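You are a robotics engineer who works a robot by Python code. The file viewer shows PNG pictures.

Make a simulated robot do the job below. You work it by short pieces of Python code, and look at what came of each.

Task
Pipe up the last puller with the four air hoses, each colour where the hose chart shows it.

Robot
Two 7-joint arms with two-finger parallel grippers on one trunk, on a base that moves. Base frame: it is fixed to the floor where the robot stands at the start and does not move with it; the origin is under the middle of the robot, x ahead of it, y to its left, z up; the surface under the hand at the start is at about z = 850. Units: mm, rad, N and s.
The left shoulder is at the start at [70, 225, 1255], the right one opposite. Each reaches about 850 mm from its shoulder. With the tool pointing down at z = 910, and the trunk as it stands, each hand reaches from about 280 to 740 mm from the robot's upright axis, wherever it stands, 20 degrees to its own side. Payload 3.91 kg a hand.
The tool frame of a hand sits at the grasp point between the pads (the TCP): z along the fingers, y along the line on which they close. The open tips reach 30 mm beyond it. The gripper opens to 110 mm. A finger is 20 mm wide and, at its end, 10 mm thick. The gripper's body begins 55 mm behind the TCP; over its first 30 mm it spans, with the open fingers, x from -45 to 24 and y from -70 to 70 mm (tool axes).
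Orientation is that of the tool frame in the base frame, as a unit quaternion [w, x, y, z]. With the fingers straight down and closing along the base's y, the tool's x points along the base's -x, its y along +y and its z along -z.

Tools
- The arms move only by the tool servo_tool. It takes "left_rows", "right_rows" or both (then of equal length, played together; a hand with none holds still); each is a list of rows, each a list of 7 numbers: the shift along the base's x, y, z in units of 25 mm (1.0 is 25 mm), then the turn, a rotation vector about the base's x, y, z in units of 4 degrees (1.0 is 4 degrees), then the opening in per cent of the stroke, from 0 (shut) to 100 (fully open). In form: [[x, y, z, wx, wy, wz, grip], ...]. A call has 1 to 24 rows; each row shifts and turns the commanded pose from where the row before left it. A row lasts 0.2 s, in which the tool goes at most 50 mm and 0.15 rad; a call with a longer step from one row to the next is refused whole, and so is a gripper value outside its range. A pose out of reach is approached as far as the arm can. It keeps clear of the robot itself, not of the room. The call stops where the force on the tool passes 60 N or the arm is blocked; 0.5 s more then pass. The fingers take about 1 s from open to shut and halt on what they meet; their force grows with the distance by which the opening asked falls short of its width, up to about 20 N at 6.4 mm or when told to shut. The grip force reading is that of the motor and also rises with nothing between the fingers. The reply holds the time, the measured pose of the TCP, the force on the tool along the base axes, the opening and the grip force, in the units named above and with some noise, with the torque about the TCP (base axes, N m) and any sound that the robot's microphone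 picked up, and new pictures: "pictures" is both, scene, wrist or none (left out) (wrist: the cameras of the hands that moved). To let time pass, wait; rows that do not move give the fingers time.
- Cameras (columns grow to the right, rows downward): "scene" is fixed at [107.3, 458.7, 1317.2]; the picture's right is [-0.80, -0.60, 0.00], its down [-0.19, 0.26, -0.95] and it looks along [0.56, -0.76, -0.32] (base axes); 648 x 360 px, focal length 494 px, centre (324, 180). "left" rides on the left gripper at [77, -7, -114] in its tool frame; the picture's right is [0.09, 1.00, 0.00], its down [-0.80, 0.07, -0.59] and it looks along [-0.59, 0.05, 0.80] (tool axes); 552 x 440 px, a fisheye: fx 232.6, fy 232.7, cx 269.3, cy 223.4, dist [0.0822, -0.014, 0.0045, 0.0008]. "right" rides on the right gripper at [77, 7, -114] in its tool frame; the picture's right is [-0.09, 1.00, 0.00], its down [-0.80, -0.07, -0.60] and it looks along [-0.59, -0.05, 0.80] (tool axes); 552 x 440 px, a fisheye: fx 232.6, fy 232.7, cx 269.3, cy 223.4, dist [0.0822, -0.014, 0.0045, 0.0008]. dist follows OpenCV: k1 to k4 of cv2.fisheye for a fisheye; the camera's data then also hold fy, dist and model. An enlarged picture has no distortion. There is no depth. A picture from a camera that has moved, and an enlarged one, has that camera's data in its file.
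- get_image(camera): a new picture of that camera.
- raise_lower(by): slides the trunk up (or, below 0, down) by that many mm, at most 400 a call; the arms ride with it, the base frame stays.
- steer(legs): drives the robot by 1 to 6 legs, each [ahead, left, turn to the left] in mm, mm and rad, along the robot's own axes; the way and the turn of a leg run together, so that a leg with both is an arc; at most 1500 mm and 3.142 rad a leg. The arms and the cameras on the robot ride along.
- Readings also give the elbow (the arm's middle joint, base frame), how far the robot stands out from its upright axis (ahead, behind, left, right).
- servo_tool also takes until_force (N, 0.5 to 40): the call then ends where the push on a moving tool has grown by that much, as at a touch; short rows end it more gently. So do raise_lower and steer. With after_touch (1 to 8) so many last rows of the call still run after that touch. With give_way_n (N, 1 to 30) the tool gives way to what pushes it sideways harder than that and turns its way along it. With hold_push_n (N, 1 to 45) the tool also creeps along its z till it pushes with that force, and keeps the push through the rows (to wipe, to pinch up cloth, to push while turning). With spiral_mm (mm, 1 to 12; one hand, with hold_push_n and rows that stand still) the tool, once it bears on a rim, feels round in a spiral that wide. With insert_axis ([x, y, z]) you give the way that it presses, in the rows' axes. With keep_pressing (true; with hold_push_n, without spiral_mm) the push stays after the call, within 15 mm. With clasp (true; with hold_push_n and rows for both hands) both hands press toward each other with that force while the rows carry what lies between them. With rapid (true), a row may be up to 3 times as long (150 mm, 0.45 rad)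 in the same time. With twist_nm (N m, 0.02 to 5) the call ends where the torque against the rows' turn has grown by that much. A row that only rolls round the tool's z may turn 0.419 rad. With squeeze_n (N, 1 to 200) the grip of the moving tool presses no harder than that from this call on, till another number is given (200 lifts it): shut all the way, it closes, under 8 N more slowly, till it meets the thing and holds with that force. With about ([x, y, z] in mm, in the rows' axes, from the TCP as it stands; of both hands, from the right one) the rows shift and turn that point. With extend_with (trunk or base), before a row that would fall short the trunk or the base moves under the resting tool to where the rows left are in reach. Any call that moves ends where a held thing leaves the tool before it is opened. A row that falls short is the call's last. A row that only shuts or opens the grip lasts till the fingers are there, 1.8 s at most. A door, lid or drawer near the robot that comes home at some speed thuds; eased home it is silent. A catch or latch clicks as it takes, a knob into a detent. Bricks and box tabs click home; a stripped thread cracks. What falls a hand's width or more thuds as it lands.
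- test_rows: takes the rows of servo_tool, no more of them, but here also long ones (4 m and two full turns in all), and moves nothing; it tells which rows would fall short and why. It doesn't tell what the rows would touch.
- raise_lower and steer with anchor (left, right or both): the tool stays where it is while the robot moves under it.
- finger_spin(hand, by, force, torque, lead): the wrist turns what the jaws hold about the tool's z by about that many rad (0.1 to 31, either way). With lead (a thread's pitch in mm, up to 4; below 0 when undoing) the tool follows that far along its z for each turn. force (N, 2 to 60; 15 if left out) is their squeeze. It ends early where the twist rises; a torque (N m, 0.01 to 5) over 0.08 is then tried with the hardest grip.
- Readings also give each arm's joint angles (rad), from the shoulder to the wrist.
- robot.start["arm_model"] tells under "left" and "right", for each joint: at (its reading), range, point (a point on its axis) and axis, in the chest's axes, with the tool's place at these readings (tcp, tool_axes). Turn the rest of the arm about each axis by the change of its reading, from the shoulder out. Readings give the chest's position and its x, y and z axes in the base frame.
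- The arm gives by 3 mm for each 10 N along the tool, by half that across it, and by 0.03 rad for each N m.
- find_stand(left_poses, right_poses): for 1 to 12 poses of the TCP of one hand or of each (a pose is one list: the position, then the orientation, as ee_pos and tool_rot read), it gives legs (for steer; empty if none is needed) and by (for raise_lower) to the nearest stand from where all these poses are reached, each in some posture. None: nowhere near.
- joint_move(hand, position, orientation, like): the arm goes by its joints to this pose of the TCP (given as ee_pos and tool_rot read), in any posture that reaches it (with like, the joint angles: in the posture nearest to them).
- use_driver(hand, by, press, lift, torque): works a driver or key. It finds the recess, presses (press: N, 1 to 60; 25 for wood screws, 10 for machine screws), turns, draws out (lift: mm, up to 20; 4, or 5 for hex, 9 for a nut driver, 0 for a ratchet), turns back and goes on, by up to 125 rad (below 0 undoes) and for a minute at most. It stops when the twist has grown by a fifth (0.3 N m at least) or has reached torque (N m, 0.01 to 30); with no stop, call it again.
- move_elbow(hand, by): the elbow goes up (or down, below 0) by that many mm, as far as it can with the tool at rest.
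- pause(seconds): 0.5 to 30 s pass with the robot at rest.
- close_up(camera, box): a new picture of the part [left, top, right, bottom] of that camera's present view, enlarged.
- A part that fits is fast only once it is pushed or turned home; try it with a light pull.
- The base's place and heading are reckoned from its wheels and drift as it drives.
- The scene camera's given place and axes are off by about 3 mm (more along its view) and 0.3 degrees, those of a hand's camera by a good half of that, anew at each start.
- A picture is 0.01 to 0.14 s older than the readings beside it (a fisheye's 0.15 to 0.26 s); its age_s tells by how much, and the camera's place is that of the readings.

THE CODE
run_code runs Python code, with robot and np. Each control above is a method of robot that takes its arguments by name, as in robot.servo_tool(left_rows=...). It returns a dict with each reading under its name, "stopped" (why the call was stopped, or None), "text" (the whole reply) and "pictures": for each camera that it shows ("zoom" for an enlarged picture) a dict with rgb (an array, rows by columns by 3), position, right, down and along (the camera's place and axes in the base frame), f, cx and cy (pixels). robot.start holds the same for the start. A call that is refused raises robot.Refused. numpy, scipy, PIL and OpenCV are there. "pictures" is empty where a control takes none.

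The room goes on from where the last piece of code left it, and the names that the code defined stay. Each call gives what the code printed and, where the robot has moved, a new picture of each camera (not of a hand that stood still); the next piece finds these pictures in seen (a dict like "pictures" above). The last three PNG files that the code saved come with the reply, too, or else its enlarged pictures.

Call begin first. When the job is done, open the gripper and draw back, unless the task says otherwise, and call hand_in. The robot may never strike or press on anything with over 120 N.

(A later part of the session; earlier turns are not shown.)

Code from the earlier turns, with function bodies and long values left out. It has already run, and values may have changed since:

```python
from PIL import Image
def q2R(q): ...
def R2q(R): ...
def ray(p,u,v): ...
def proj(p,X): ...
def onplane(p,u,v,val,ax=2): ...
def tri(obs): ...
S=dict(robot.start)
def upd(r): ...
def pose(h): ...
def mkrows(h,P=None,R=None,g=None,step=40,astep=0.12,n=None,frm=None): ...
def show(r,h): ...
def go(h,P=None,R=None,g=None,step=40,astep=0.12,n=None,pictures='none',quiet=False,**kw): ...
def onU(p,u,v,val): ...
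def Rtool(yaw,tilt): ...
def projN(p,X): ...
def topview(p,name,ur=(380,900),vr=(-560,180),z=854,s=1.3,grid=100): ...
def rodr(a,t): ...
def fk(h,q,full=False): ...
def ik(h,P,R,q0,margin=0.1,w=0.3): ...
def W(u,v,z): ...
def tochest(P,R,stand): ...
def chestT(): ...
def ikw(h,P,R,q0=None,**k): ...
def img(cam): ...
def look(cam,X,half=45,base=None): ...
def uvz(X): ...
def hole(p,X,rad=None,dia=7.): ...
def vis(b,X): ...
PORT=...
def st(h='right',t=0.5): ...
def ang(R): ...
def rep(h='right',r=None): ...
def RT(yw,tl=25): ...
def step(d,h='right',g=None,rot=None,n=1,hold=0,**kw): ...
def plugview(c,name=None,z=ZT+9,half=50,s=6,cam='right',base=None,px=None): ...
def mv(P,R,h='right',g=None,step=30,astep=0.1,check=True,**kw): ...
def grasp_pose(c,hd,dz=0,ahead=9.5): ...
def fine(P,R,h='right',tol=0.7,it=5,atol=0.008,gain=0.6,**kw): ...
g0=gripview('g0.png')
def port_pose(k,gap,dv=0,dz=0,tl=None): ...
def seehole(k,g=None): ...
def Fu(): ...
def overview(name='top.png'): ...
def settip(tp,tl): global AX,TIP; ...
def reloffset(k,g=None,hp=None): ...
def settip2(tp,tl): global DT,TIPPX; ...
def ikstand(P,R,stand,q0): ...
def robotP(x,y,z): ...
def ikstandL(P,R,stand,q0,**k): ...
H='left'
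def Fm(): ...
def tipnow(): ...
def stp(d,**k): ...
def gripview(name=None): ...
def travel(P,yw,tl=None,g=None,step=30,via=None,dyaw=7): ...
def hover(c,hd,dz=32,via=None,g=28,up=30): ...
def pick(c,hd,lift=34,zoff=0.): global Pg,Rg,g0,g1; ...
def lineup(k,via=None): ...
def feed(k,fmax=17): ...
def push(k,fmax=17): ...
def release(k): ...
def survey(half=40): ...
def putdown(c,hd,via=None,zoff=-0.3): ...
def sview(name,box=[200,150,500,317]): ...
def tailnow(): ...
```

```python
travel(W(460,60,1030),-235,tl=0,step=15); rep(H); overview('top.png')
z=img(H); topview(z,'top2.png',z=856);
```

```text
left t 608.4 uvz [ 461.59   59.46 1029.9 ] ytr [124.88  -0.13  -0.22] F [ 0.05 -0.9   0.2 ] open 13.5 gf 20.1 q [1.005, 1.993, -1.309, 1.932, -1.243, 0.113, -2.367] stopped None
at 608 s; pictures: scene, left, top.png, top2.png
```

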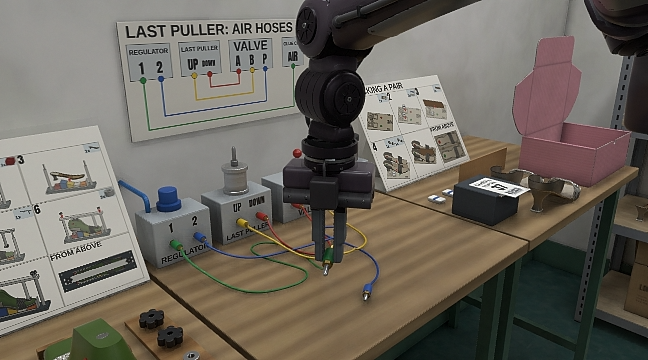

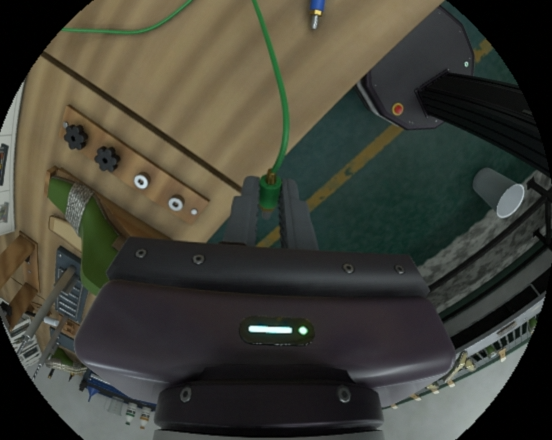

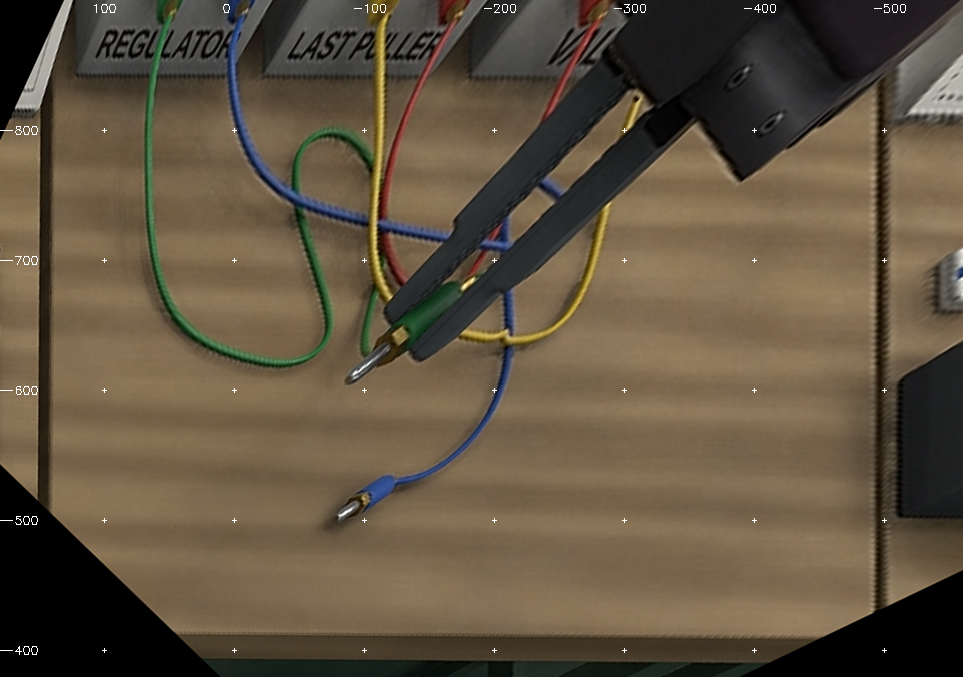

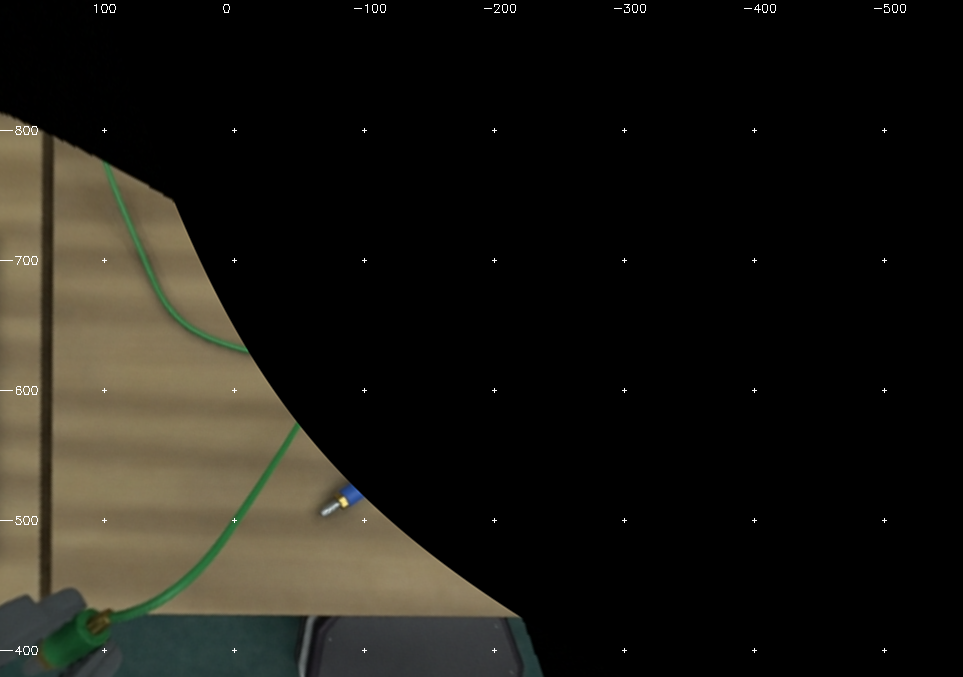

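```python
P,R=grasp_pose((492,85),-245,60); travel(P,-245,tl=20,step=15); rep(H)
putdown((492,85),-245)
overview('top.png')
zr=hover((521,-95),-232,via=[W(500,20,960)])
```

```text
left t 610.6 uvz [494.88  75.71 944.4 ] ytr [114.8   19.78  -0.13] F [ 0.79 -0.48 -0.3 ] open 13.5 gf 19.6 q [0.843, 1.6, -1.283, 1.689, -1.358, -0.297, -2.407] stopped None
left t 614.4 uvz [496.   76.3 881.8] ytr [114.81  20.53  -0.15] F [-0.2   0.58  1.  ] open 13.6 gf 20.0 q [0.757, 1.485, -1.339, 1.564, -1.216, -0.339, -2.433] stopped stopped in row 3 (left hand): the force on the tool changed by as much as was asked; the commanded pose now lies on the row's line, as far along as the tool got
left t 617.4 uvz [496.71  76.93 926.3 ] ytr [114.75  20.54   0.02] F [-0.58 -0.2   0.1 ] open 30.8 gf 0.0 q [0.803, 1.56, -1.279, 1.648, -1.328, -0.316, -2.414] stopped None
left t 622.8 uvz [ 526.06 -102.89  915.2 ] ytr [127.92  19.65  -0.38] F [0.1  0.02 0.2 ] open 30.8 gf 0.0 q [1.731, 1.072, -2.318, 1.792, -1.306, -0.075, -1.604] stopped None
at 623 s; pictures: scene, left, g0.png, top.png, r.png
```

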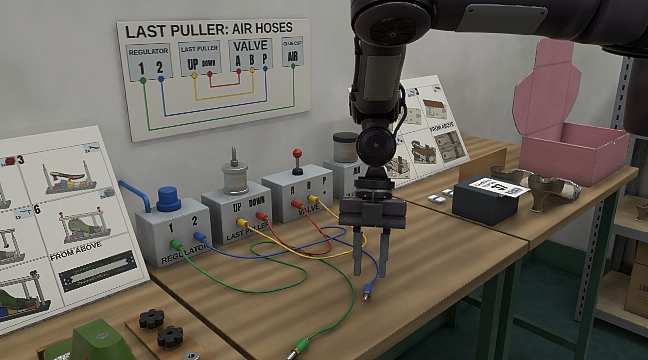

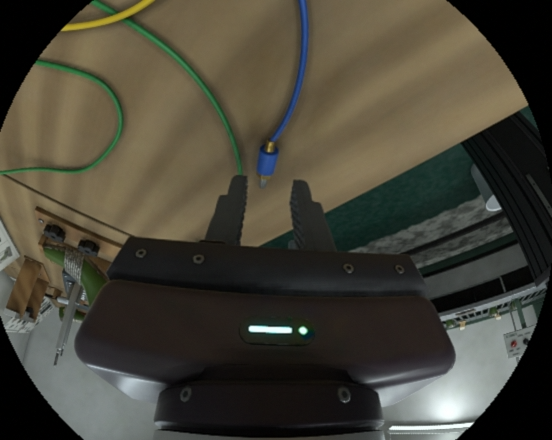

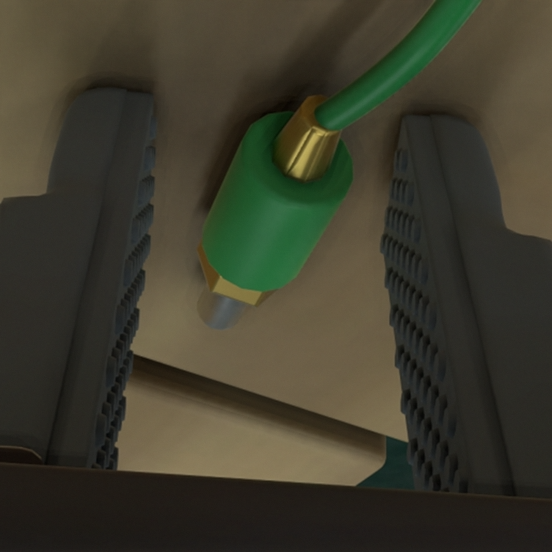

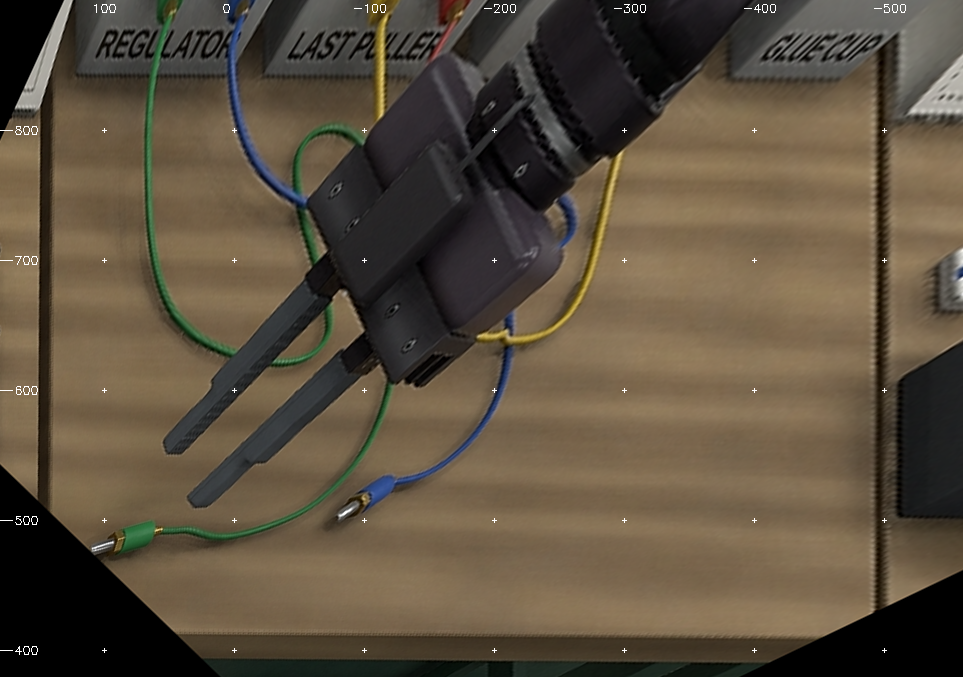

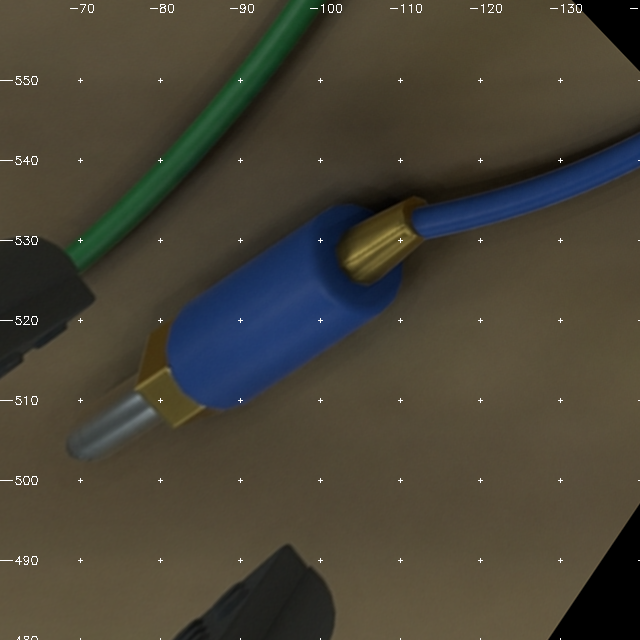

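```python
stp((0,0,0),g=18.5,hold=3)
c=np.array([522.2,-96.2])-0.7*np.array([0.832,0.555])
pick(tuple(c),-236.3,zoff=-0.6)
```

```text
left t 635.3 uvz [ 526.63 -102.7   883.8 ] ytr [123.67  19.97  -0.13] F [ 0.13  0.43 -0.1 ] open 20.4 gf 0.1 q [1.607, 1.035, -2.279, 1.731, -1.243, -0.131, -1.681] stopped None
err [-0.26  1.8   1.1 ]
left t 636.7 uvz [ 525.94 -102.81  881.8 ] ytr [123.58  19.96  -0.11] F [-0.31  0.05  0.5 ] open 13.6 gf 20.0 q [1.607, 1.033, -2.279, 1.73, -1.244, -0.129, -1.681] stopped None
left t 638.0 uvz [ 525.66 -103.57  917.3 ] ytr [123.76  19.99   0.02] F [ 0.23  0.44 -0.5 ] open 13.6 gf 19.5 q [1.688, 1.089, -2.253, 1.801, -1.339, -0.117, -1.674] stopped None
at 638 s; pictures: scene, left, gpre.png, g0.png, g1.png
```

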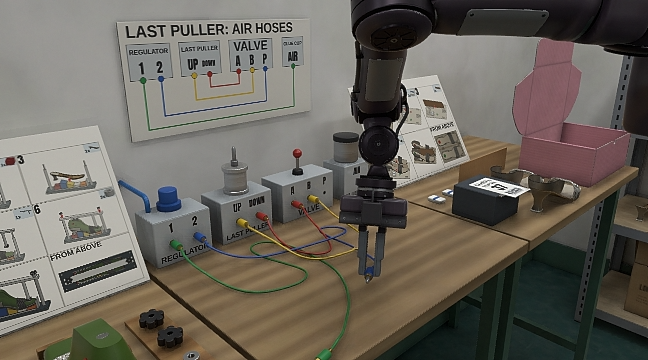

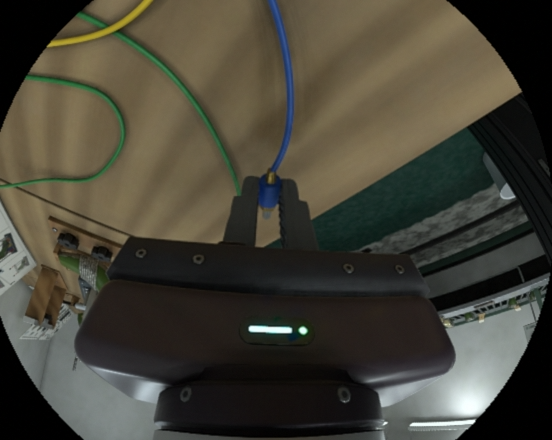

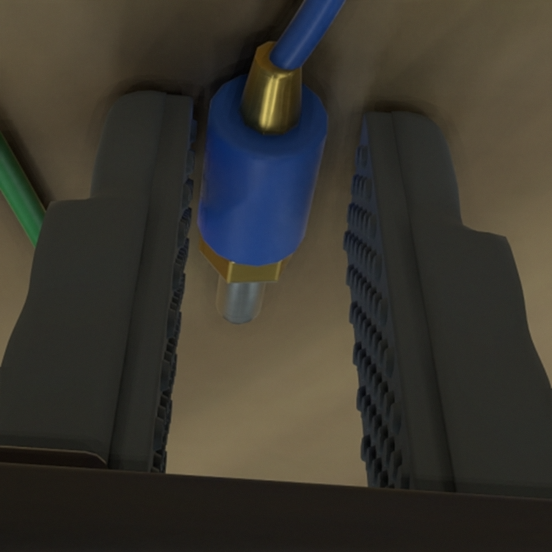

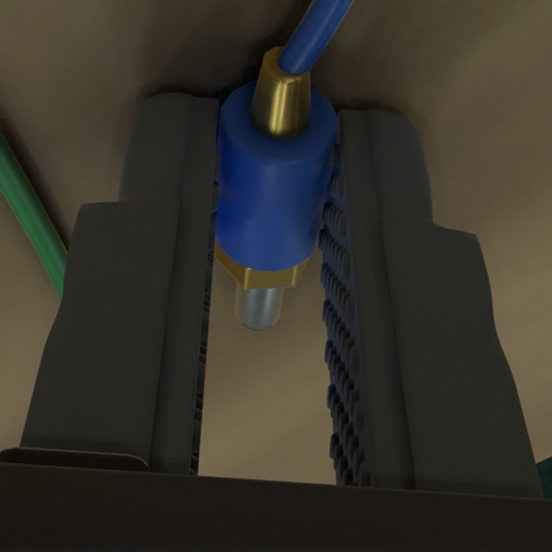

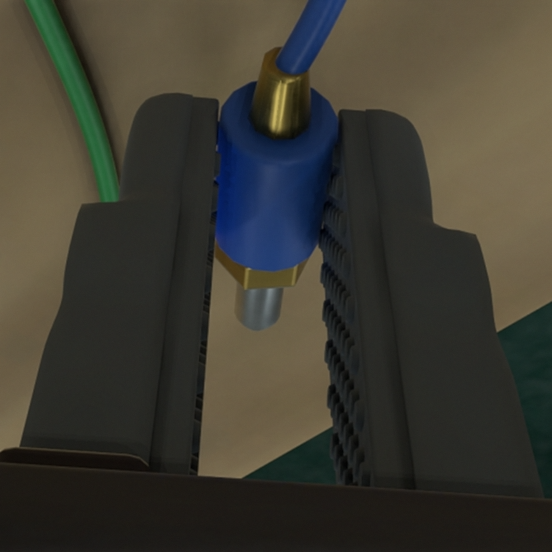

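```python
settip2((257,317.5),(285,62))
ANCH=W(813,41,896)
travel(W(470,-200,930),-190,tl=8,step=15); rep(H); sview('a.png',[200,170,500,337])
travel(W(460,-330,935),-140,tl=15,step=15); rep(H); sview('b.png',[200,170,500,337]); print(np.linalg.norm(tailnow()-ANCH))
```

```text
TIP [-26.15   0.69  34.07] AX [-0.94  0.01  0.34] len 50.0458483934164 tilt 19.961651341580467
DT 181.57306011455253
left t 640.2 uvz [ 471.38 -201.24  932.  ] ytr [169.77   7.81  -0.05] F [-0.49  0.53 -1.3 ] open 13.6 gf 19.8 q [1.618, 1.213, -2.114, 2.119, -1.22, -0.136, -0.71] stopped None
left t 642.6 uvz [ 456.9  -328.71  933.7 ] ytr [-139.96   15.36   -0.04] F [-0.3  -0.05  0.5 ] open 13.6 gf 19.5 q [1.452, 0.97, -1.934, 2.1, -1.096, -0.038, 0.374] stopped None
498.08107604487395
at 643 s; pictures: scene, left, a.png, b.png
```

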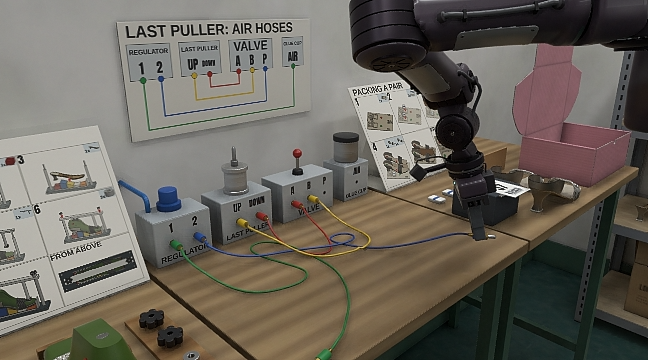

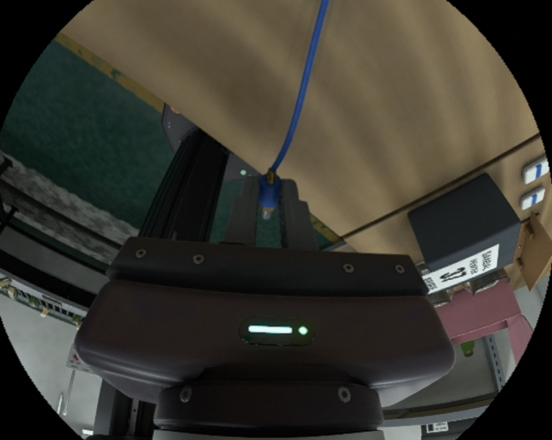

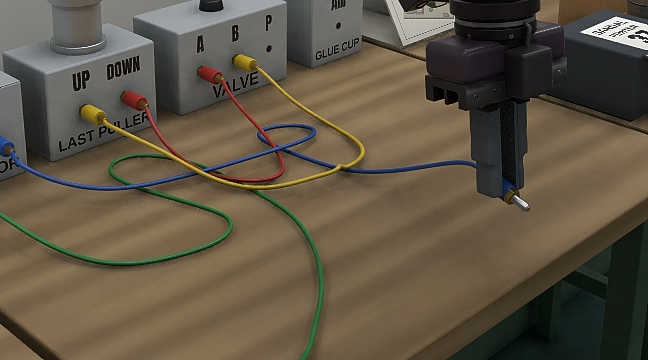

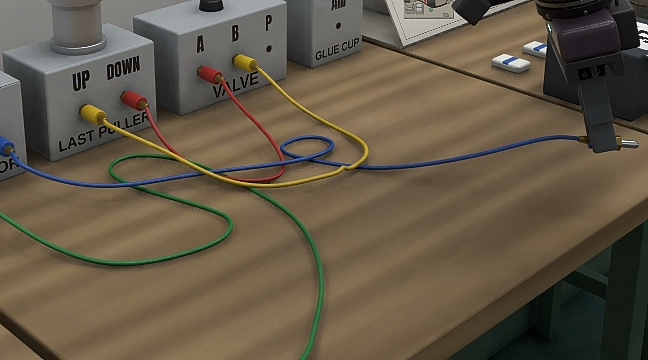

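```python
travel(W(660,-400,960),-50,step=15,via=[W(530,-400,960)]); rep(H); sview('a.png')
off=lineup('P'); sview('b.png')
```

```text
left t 646.4 uvz [ 660.87 -400.58  958.9 ] ytr [-49.88  20.01  -0.01] F [-0.2   0.58  0.9 ] open 13.7 gf 19.5 q [1.374, 0.752, -1.676, 1.672, -0.995, -0.23, 1.716] stopped None
left t 651.8 uvz [ 800.75 -309.32  918.8 ] ytr [-0.12 19.86  0.15] F [ 0.87  0.25 -0.1 ] open 13.7 gf 19.4 q [1.312, 0.559, -1.634, 1.051, -1.0, -0.302, 2.173] stopped None
tip-port [-13.58  -0.34   0.04]
hole px [254.2 362.8   7.9   6.5] hole-tip [13.58  0.48 -0.95]
at 652 s; pictures: scene, left, g.png, s1.png, b.png
```

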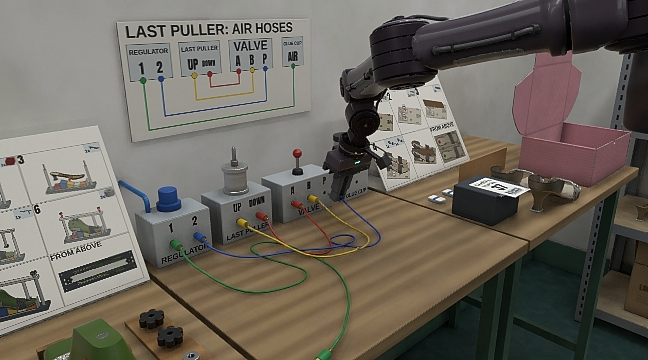

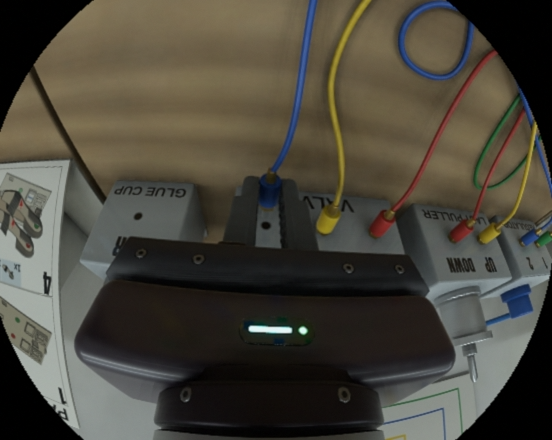

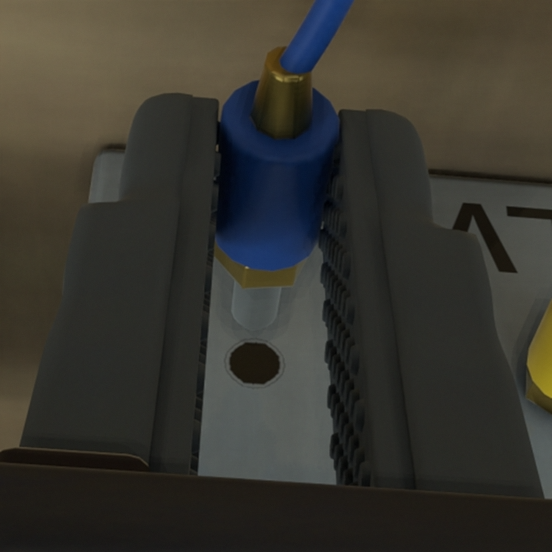

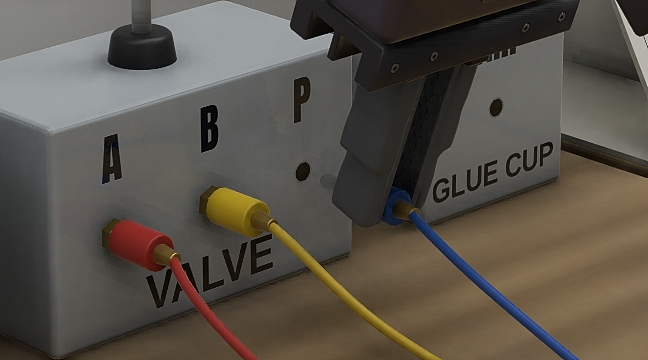

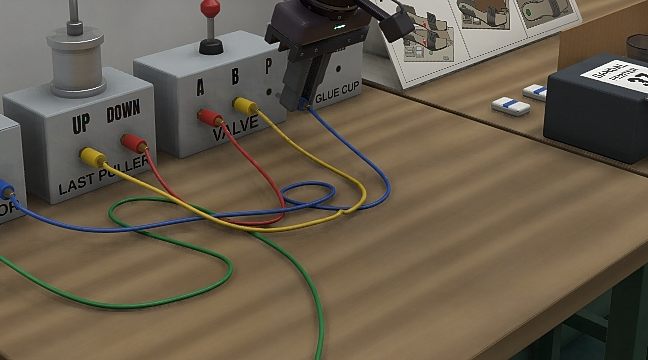

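```python
PORT['P']=PORT['P']+W(-2,0,0); reloffset('P')
ok=feed('P'); print(ok); rep(H)
gripview('g.png')
if ok: release('P'); overview()
```

```text
hole px [254.2 362.9   7.7   6.5] hole-tip [11.58  0.39  0.35]
tip [-3.33 -0.48  1.38] [-0.13 -0.02 -0.01]
  tip [-2.31  0.71  0.58] [ 0.43  0.26 -0.22] []
  tip [-0.17 -0.56  0.68] [ 0.01  0.3  -0.1 ] []
  tip [ 1.23 -0.43  0.88] [-0.56  0.19 -0.15] []
  tip [3.38 0.76 1.08] [-1.34  0.96  0.94] []
  tip [5.53 0.61 1.28] [-2.84  0.82  1.47] []
  tip [6.5  1.48 1.08] [-2.43  1.93  2.17] []
  tip [8.63 0.61 0.81] [-2.59  1.39  0.64] []
  tip [10.76  0.93  0.13] [-6.1   1.94  2.87] []
  tip [10.93  0.5   2.08] [-9.03  1.65  3.14] []
  tip [12.13 -0.61  1.13] [-9.87  2.46  2.47] []
  tip [14.34 -0.07  1.24] [-9.31  3.17  3.58] ['heard: snap']
True
left t 668.1 uvz [ 826.67 -309.18  920.4 ] ytr [ 0.12 19.85  0.23] F [-9.65  3.17  2.7 ] open 13.6 gf 20.4 q [1.318, 0.459, -1.63, 0.843, -0.991, -0.237, 2.086] stopped None
   >> heard: snap
pull test [14.27 -0.18  1.23] [ 7.42  2.61 -2.75]
left t 674.9 uvz [ 825.26 -309.82  919.1 ] ytr [-0.05 20.35 -0.05] F [ 0.35  0.36 -0.5 ] open 28.9 gf 0.0 q [1.312, 0.485, -1.623, 0.895, -0.984, -0.26, 2.101] stopped None
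left t 677.6 uvz [ 765.74 -309.13  983.9 ] ytr [ 0.06 20.35 -0.07] F [0.2  0.64 0.3 ] open 28.9 gf 0.1 q [1.388, 0.707, -1.569, 1.358, -1.166, -0.367, 2.328] stopped None
at 678 s; pictures: scene, left, g.png, s1.png, top.png
```

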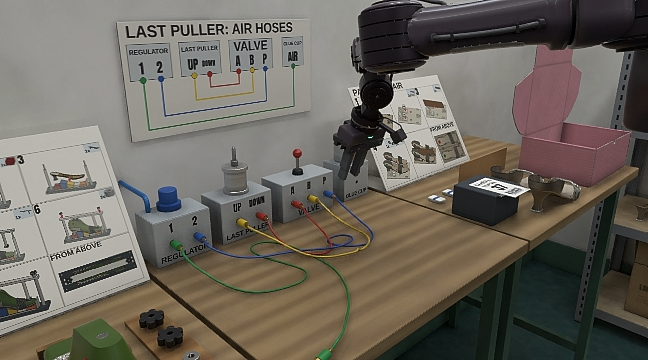

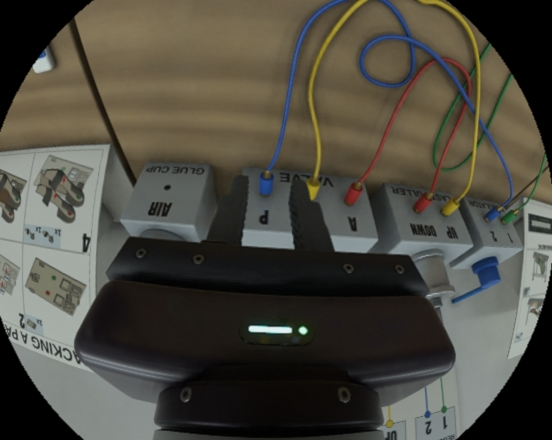

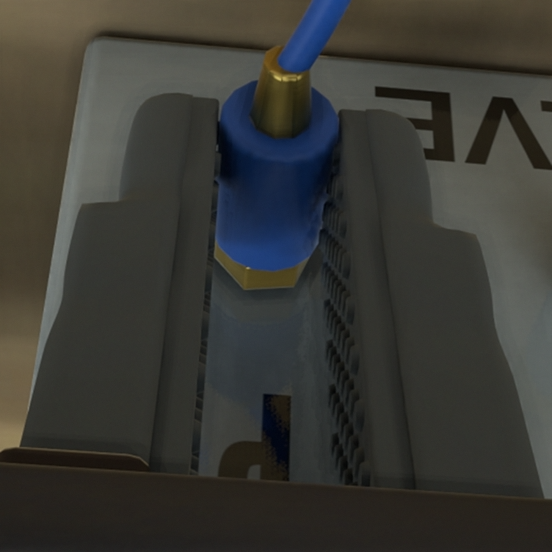

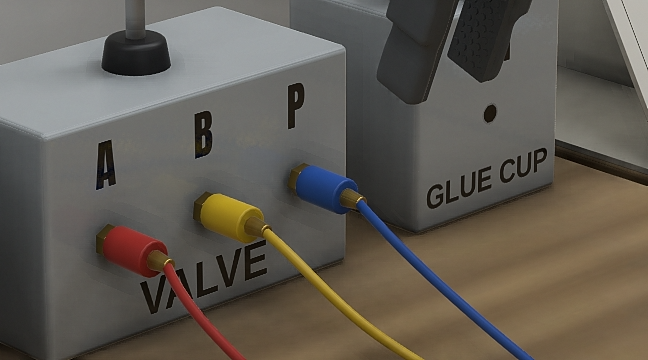

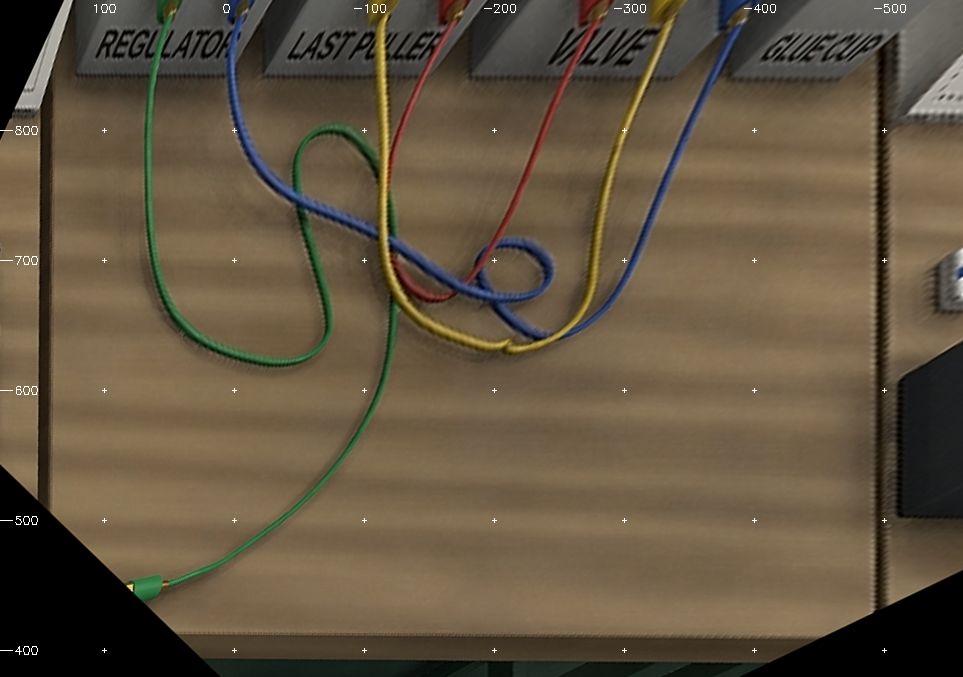

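```python
travel(W(580,-130,985),-150,tl=8,via=[W(680,-270,990)]); rep(H)
zr=hover((452,75),-256,up=25)
```

```text
left t 683.3 uvz [ 579.32 -131.38  982.6 ] ytr [-149.91    8.08    0.16] F [-0.2   0.58 -0.1 ] open 28.9 gf 0.0 q [1.569, 1.279, -1.824, 1.74, -1.372, 0.086, -0.417] stopped None
left t 688.8 uvz [453.04  65.75 914.2 ] ytr [103.86  19.65   0.13] F [-0.07  0.39  0.1 ] open 30.7 gf 0.1 q [1.494, 1.719, -2.039, 1.847, -1.222, -0.428, -2.585] stopped None
at 689 s; pictures: scene, left, r.png
```

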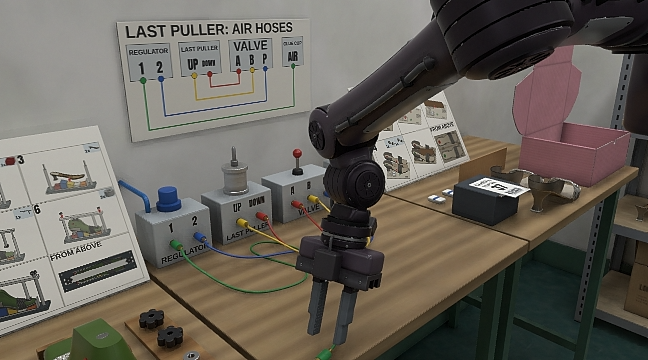

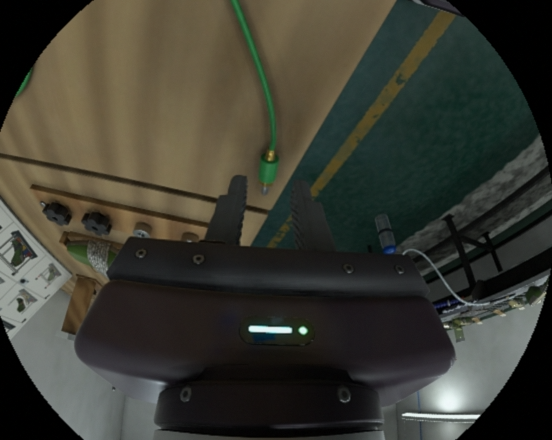

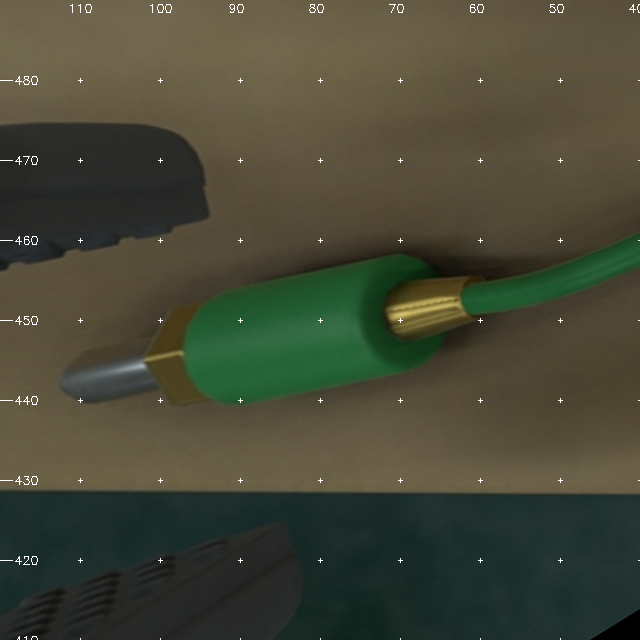

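```python
pick((449,79.8),-258,zoff=-0.6)
```

```text
left t 696.6 uvz [449.75  70.37 882.5 ] ytr [102.18  20.12  -0.08] F [-0.38 -0.16  0.5 ] open 30.7 gf 0.0 q [1.426, 1.667, -2.094, 1.794, -1.082, -0.435, -2.625] stopped None
err [-1.23 -0.14 -0.2 ]
left t 698.0 uvz [449.7   70.67 882.3 ] ytr [102.2   19.72   0.5 ] F [0.49 0.69 0.3 ] open 13.8 gf 20.0 q [1.426, 1.663, -2.091, 1.785, -1.087, -0.422, -2.63] stopped None
left t 699.3 uvz [449.32  71.11 919.4 ] ytr [102.2   19.72   0.5 ] F [0.3  0.05 0.1 ] open 13.8 gf 20.0 q [1.459, 1.744, -1.995, 1.854, -1.22, -0.428, -2.635] stopped None
at 699 s; pictures: scene, left, gpre.png, g0.png, g1.png
```

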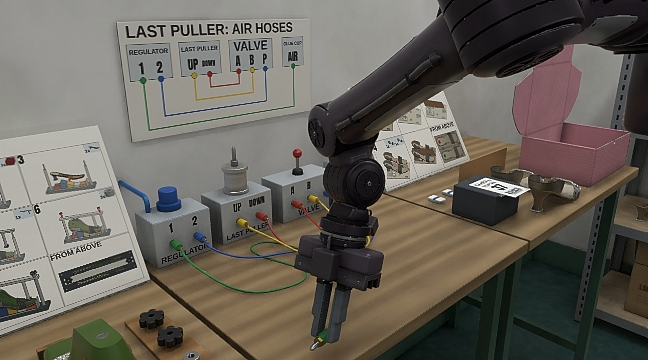

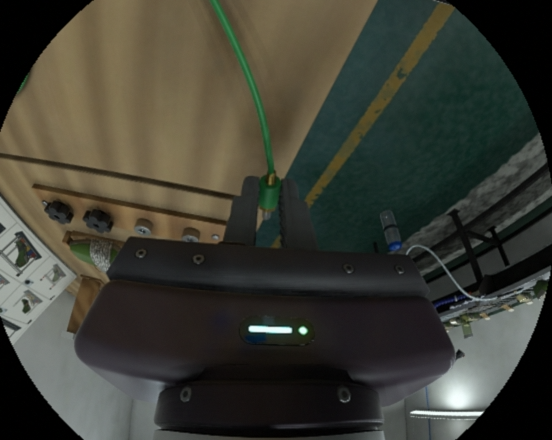

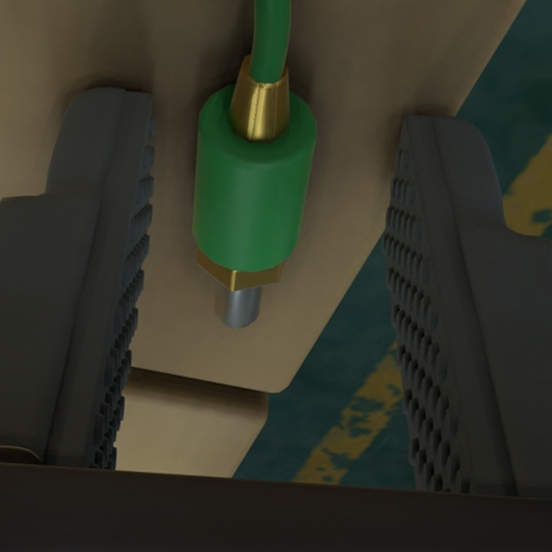

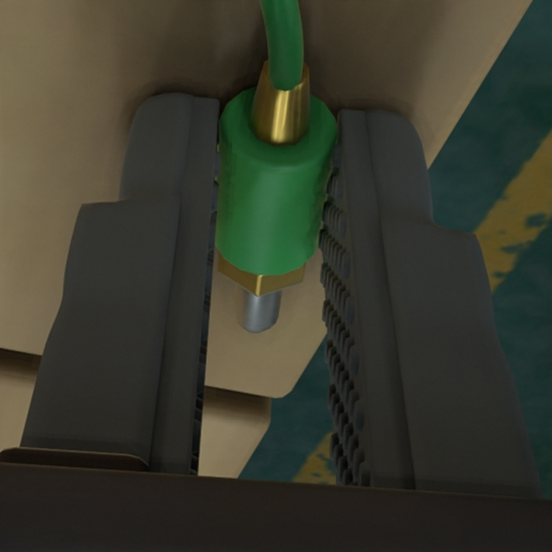

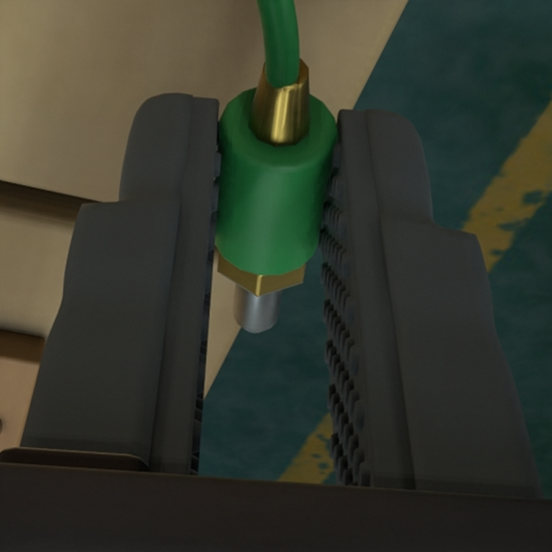

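```python
settip2((256.5,320),(286,73))
travel(W(460,-80,960),-210,tl=3,step=15); rep(H)
travel(W(460,-330,950),-145,tl=10,step=15); rep(H); sview('a.png',[160,170,500,360])
travel(W(440,-450,1040),-125,tl=15,step=15); rep(H); sview('b.png',[160,170,500,360])
```

```text
TIP [-28.75   0.08  35.38] AX [-0.94  0.    0.34] len 49.6015668199071 tilt 19.72409314004281
DT 184.56813977118404
left t 702.3 uvz [460.54 -79.37 959.1 ] ytr [149.62   3.23  -0.17] F [-0.3   0.56 -0.4 ] open 13.8 gf 19.7 q [1.583, 1.7, -1.939, 2.142, -1.326, -0.192, -1.499] stopped None
left t 706.7 uvz [ 459.59 -331.51  952.1 ] ytr [-144.63    9.99   -0.07] F [ 0.46 -0.33  0.  ] open 13.8 gf 19.5 q [1.492, 0.927, -1.901, 2.155, -1.194, -0.094, 0.407] stopped None
left t 710.2 uvz [ 440.37 -449.33 1039.  ] ytr [-125.35   14.97   -0.52] F [-0.16  0.38 -0.3 ] open 13.8 gf 19.9 q [1.593, 0.648, -1.677, 2.194, -1.255, 0.08, 1.11] stopped None
at 710 s; pictures: scene, left, a.png, b.png
```

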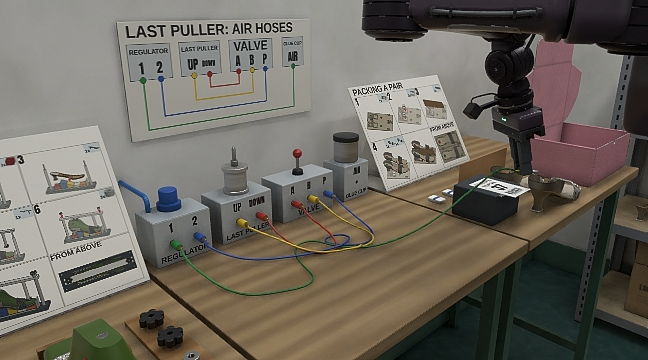

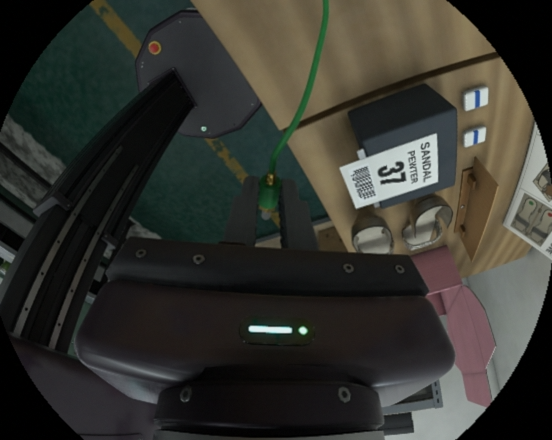

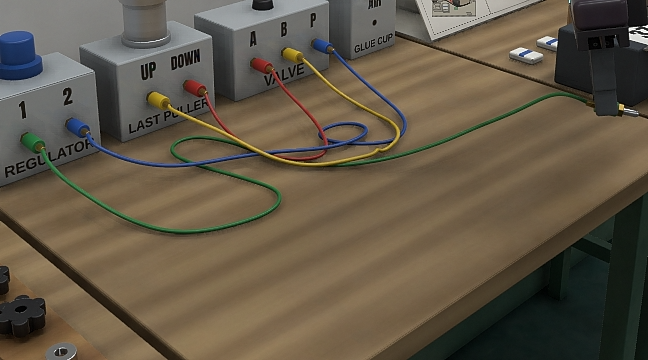

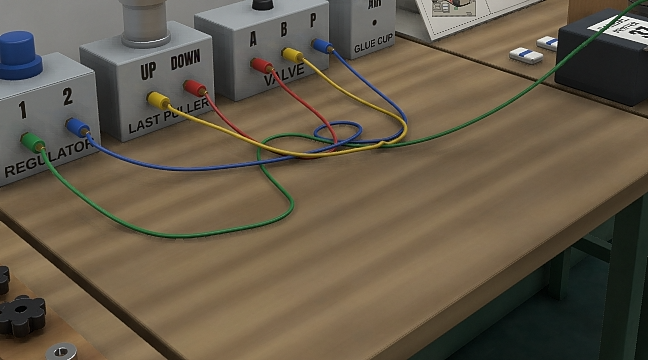

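```python
travel(W(420,-520,1130),-120,tl=15,step=12); rep(H); sview('a.png',[160,170,500,360])
travel(W(470,-420,1020),-100,tl=18,step=15); rep(H); sview('b.png',[160,170,500,360])
```

```text
left t 712.8 uvz [ 419.13 -518.83 1129.1 ] ytr [-119.84   14.55    0.1 ] F [ 0.61  0.61 -0.2 ] open 13.8 gf 20.3 q [1.838, 0.412, -1.599, 2.155, -1.239, 0.278, 1.473] stopped None
left t 716.4 uvz [ 470.77 -421.09 1019.6 ] ytr [-99.88  18.46   0.17] F [ 0.31 -0.05 -0.8 ] open 13.8 gf 20.3 q [1.637, 0.841, -1.843, 2.241, -1.049, -0.044, 1.361] stopped None
at 716 s; pictures: scene, left, a.png, b.png
```

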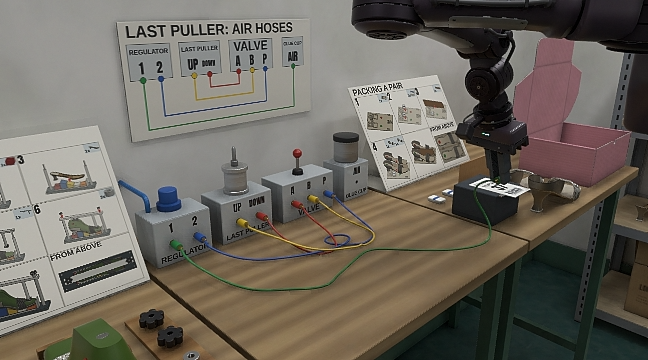

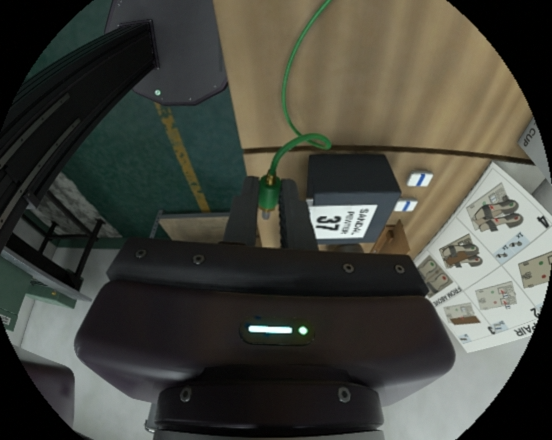

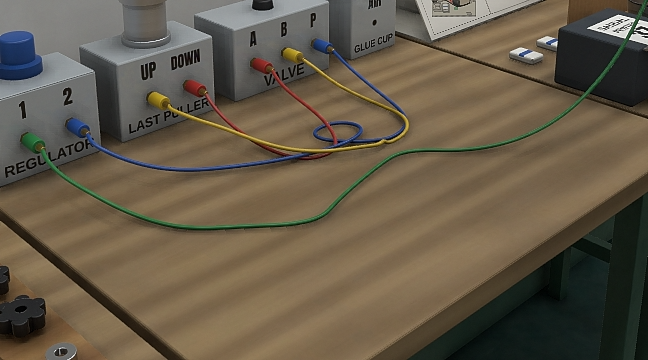

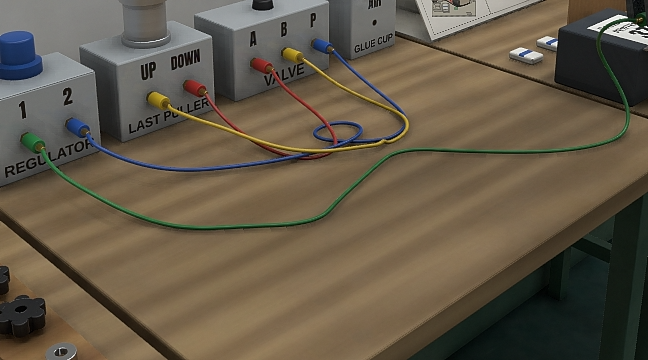

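```python
travel(W(640,-380,1000),-35,tl=20,step=15,via=[W(520,-380,1020)]); rep(H)
r=upd(robot.raise_lower(by=-75,anchor='left')); rep(H); print(S['chest position'])
off=lineup('AIR'); sview('b.png',[160,170,500,360])
P,R=port_pose('AIR',-25); print(robot.test_rows(left_rows=mkrows(H,P,R,step=5))['text'])
```

```text
left t 719.7 uvz [ 638.35 -379.67  999.2 ] ytr [-35.24  19.79   0.03] F [-0.54  0.82 -1.  ] open 13.9 gf 20.0 q [1.546, 0.82, -1.778, 1.869, -1.061, -0.274, 2.119] stopped None
left t 721.5 uvz [ 638.6  -380.54  999.  ] ytr [-34.98  19.89   0.03] F [-0.18 -0.13  0.4 ] open 13.8 gf 19.7 q [1.698, 0.834, -1.714, 1.93, -1.218, -0.15, 2.217] stopped None
[40.9, -451.0, 1247.7]
left t 729.2 uvz [ 796.17 -423.8   919.  ] ytr [ 0.35 19.85  0.19] F [-0.44  0.23  0.  ] open 13.8 gf 20.4 q [1.525, 0.29, -1.773, 0.986, -1.145, -0.188, 2.449] stopped None
tip-port [-15.27  -0.01  -0.11]
hole px [247.5 372.1   7.9   6.4] hole-tip [15.27 -0.27 -0.57]
every row is in reach
at 729 s; pictures: scene, right, left, g.png, s1.png, b.png
```

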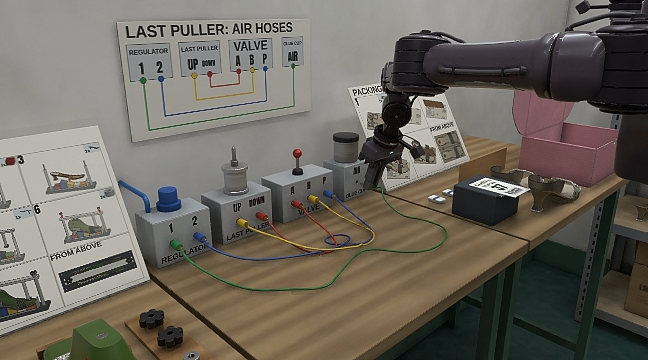

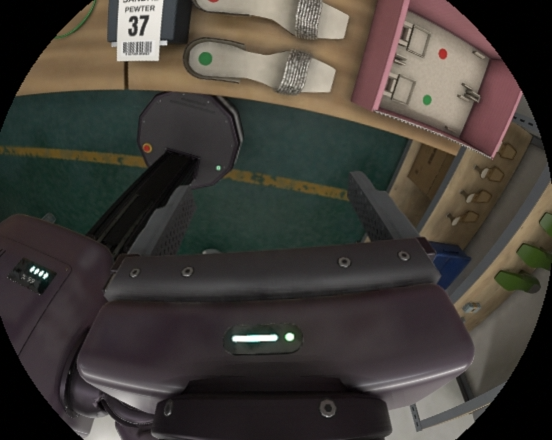

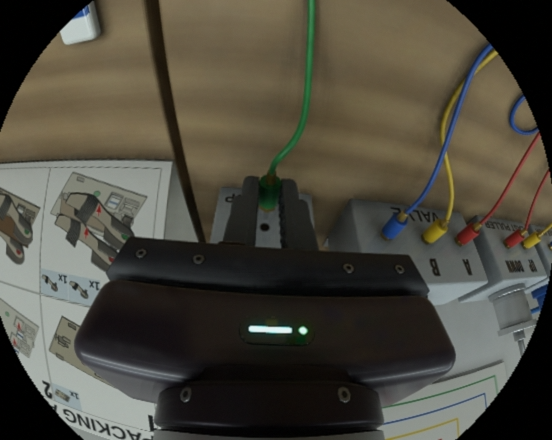

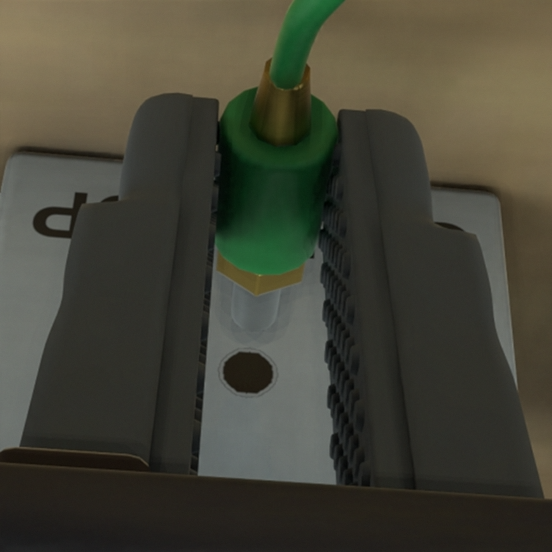

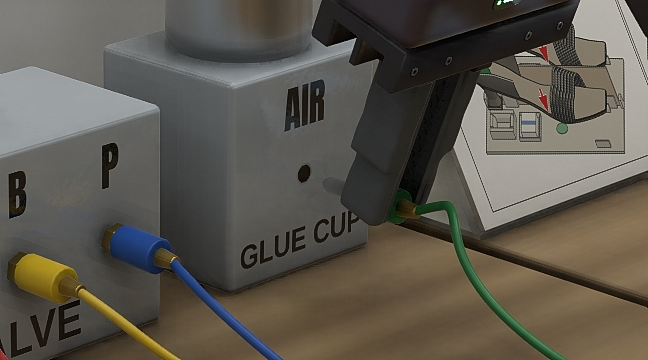

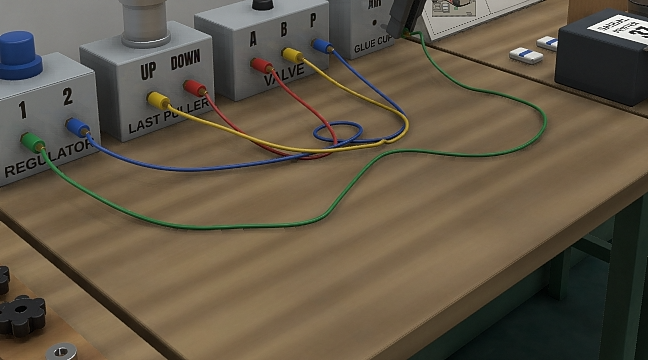

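```python
ok=feed('AIR'); print(ok); rep(H)
gripview('g.png'); sview('a.png',[320,110,440,210])
if ok: release('AIR')
```

```text
tip [-4.9   0.94  2.14] [ 0.23 -0.08 -0.31]
  tip [-2.37 -0.87  0.44] [-0.21 -0.1  -0.49] []
  tip [-1.27  1.04 -0.86] [-0.38 -0.21  0.25] []
  tip [-0.36 -0.2   0.14] [-3.86  0.58  1.14] []
  tip [0.21 0.01 1.37] [-8.53  0.84  3.02] []
on the rim?
False
left t 737.5 uvz [ 811.89 -423.83  920.2 ] ytr [ 0.01 19.27  0.2 ] F [-8.17 -0.24  2.9 ] open 13.8 gf 20.2 q [1.517, 0.225, -1.778, 0.841, -1.14, -0.141, 2.375] stopped None
at 738 s; pictures: scene, left, g0.png, g.png, a.png
```

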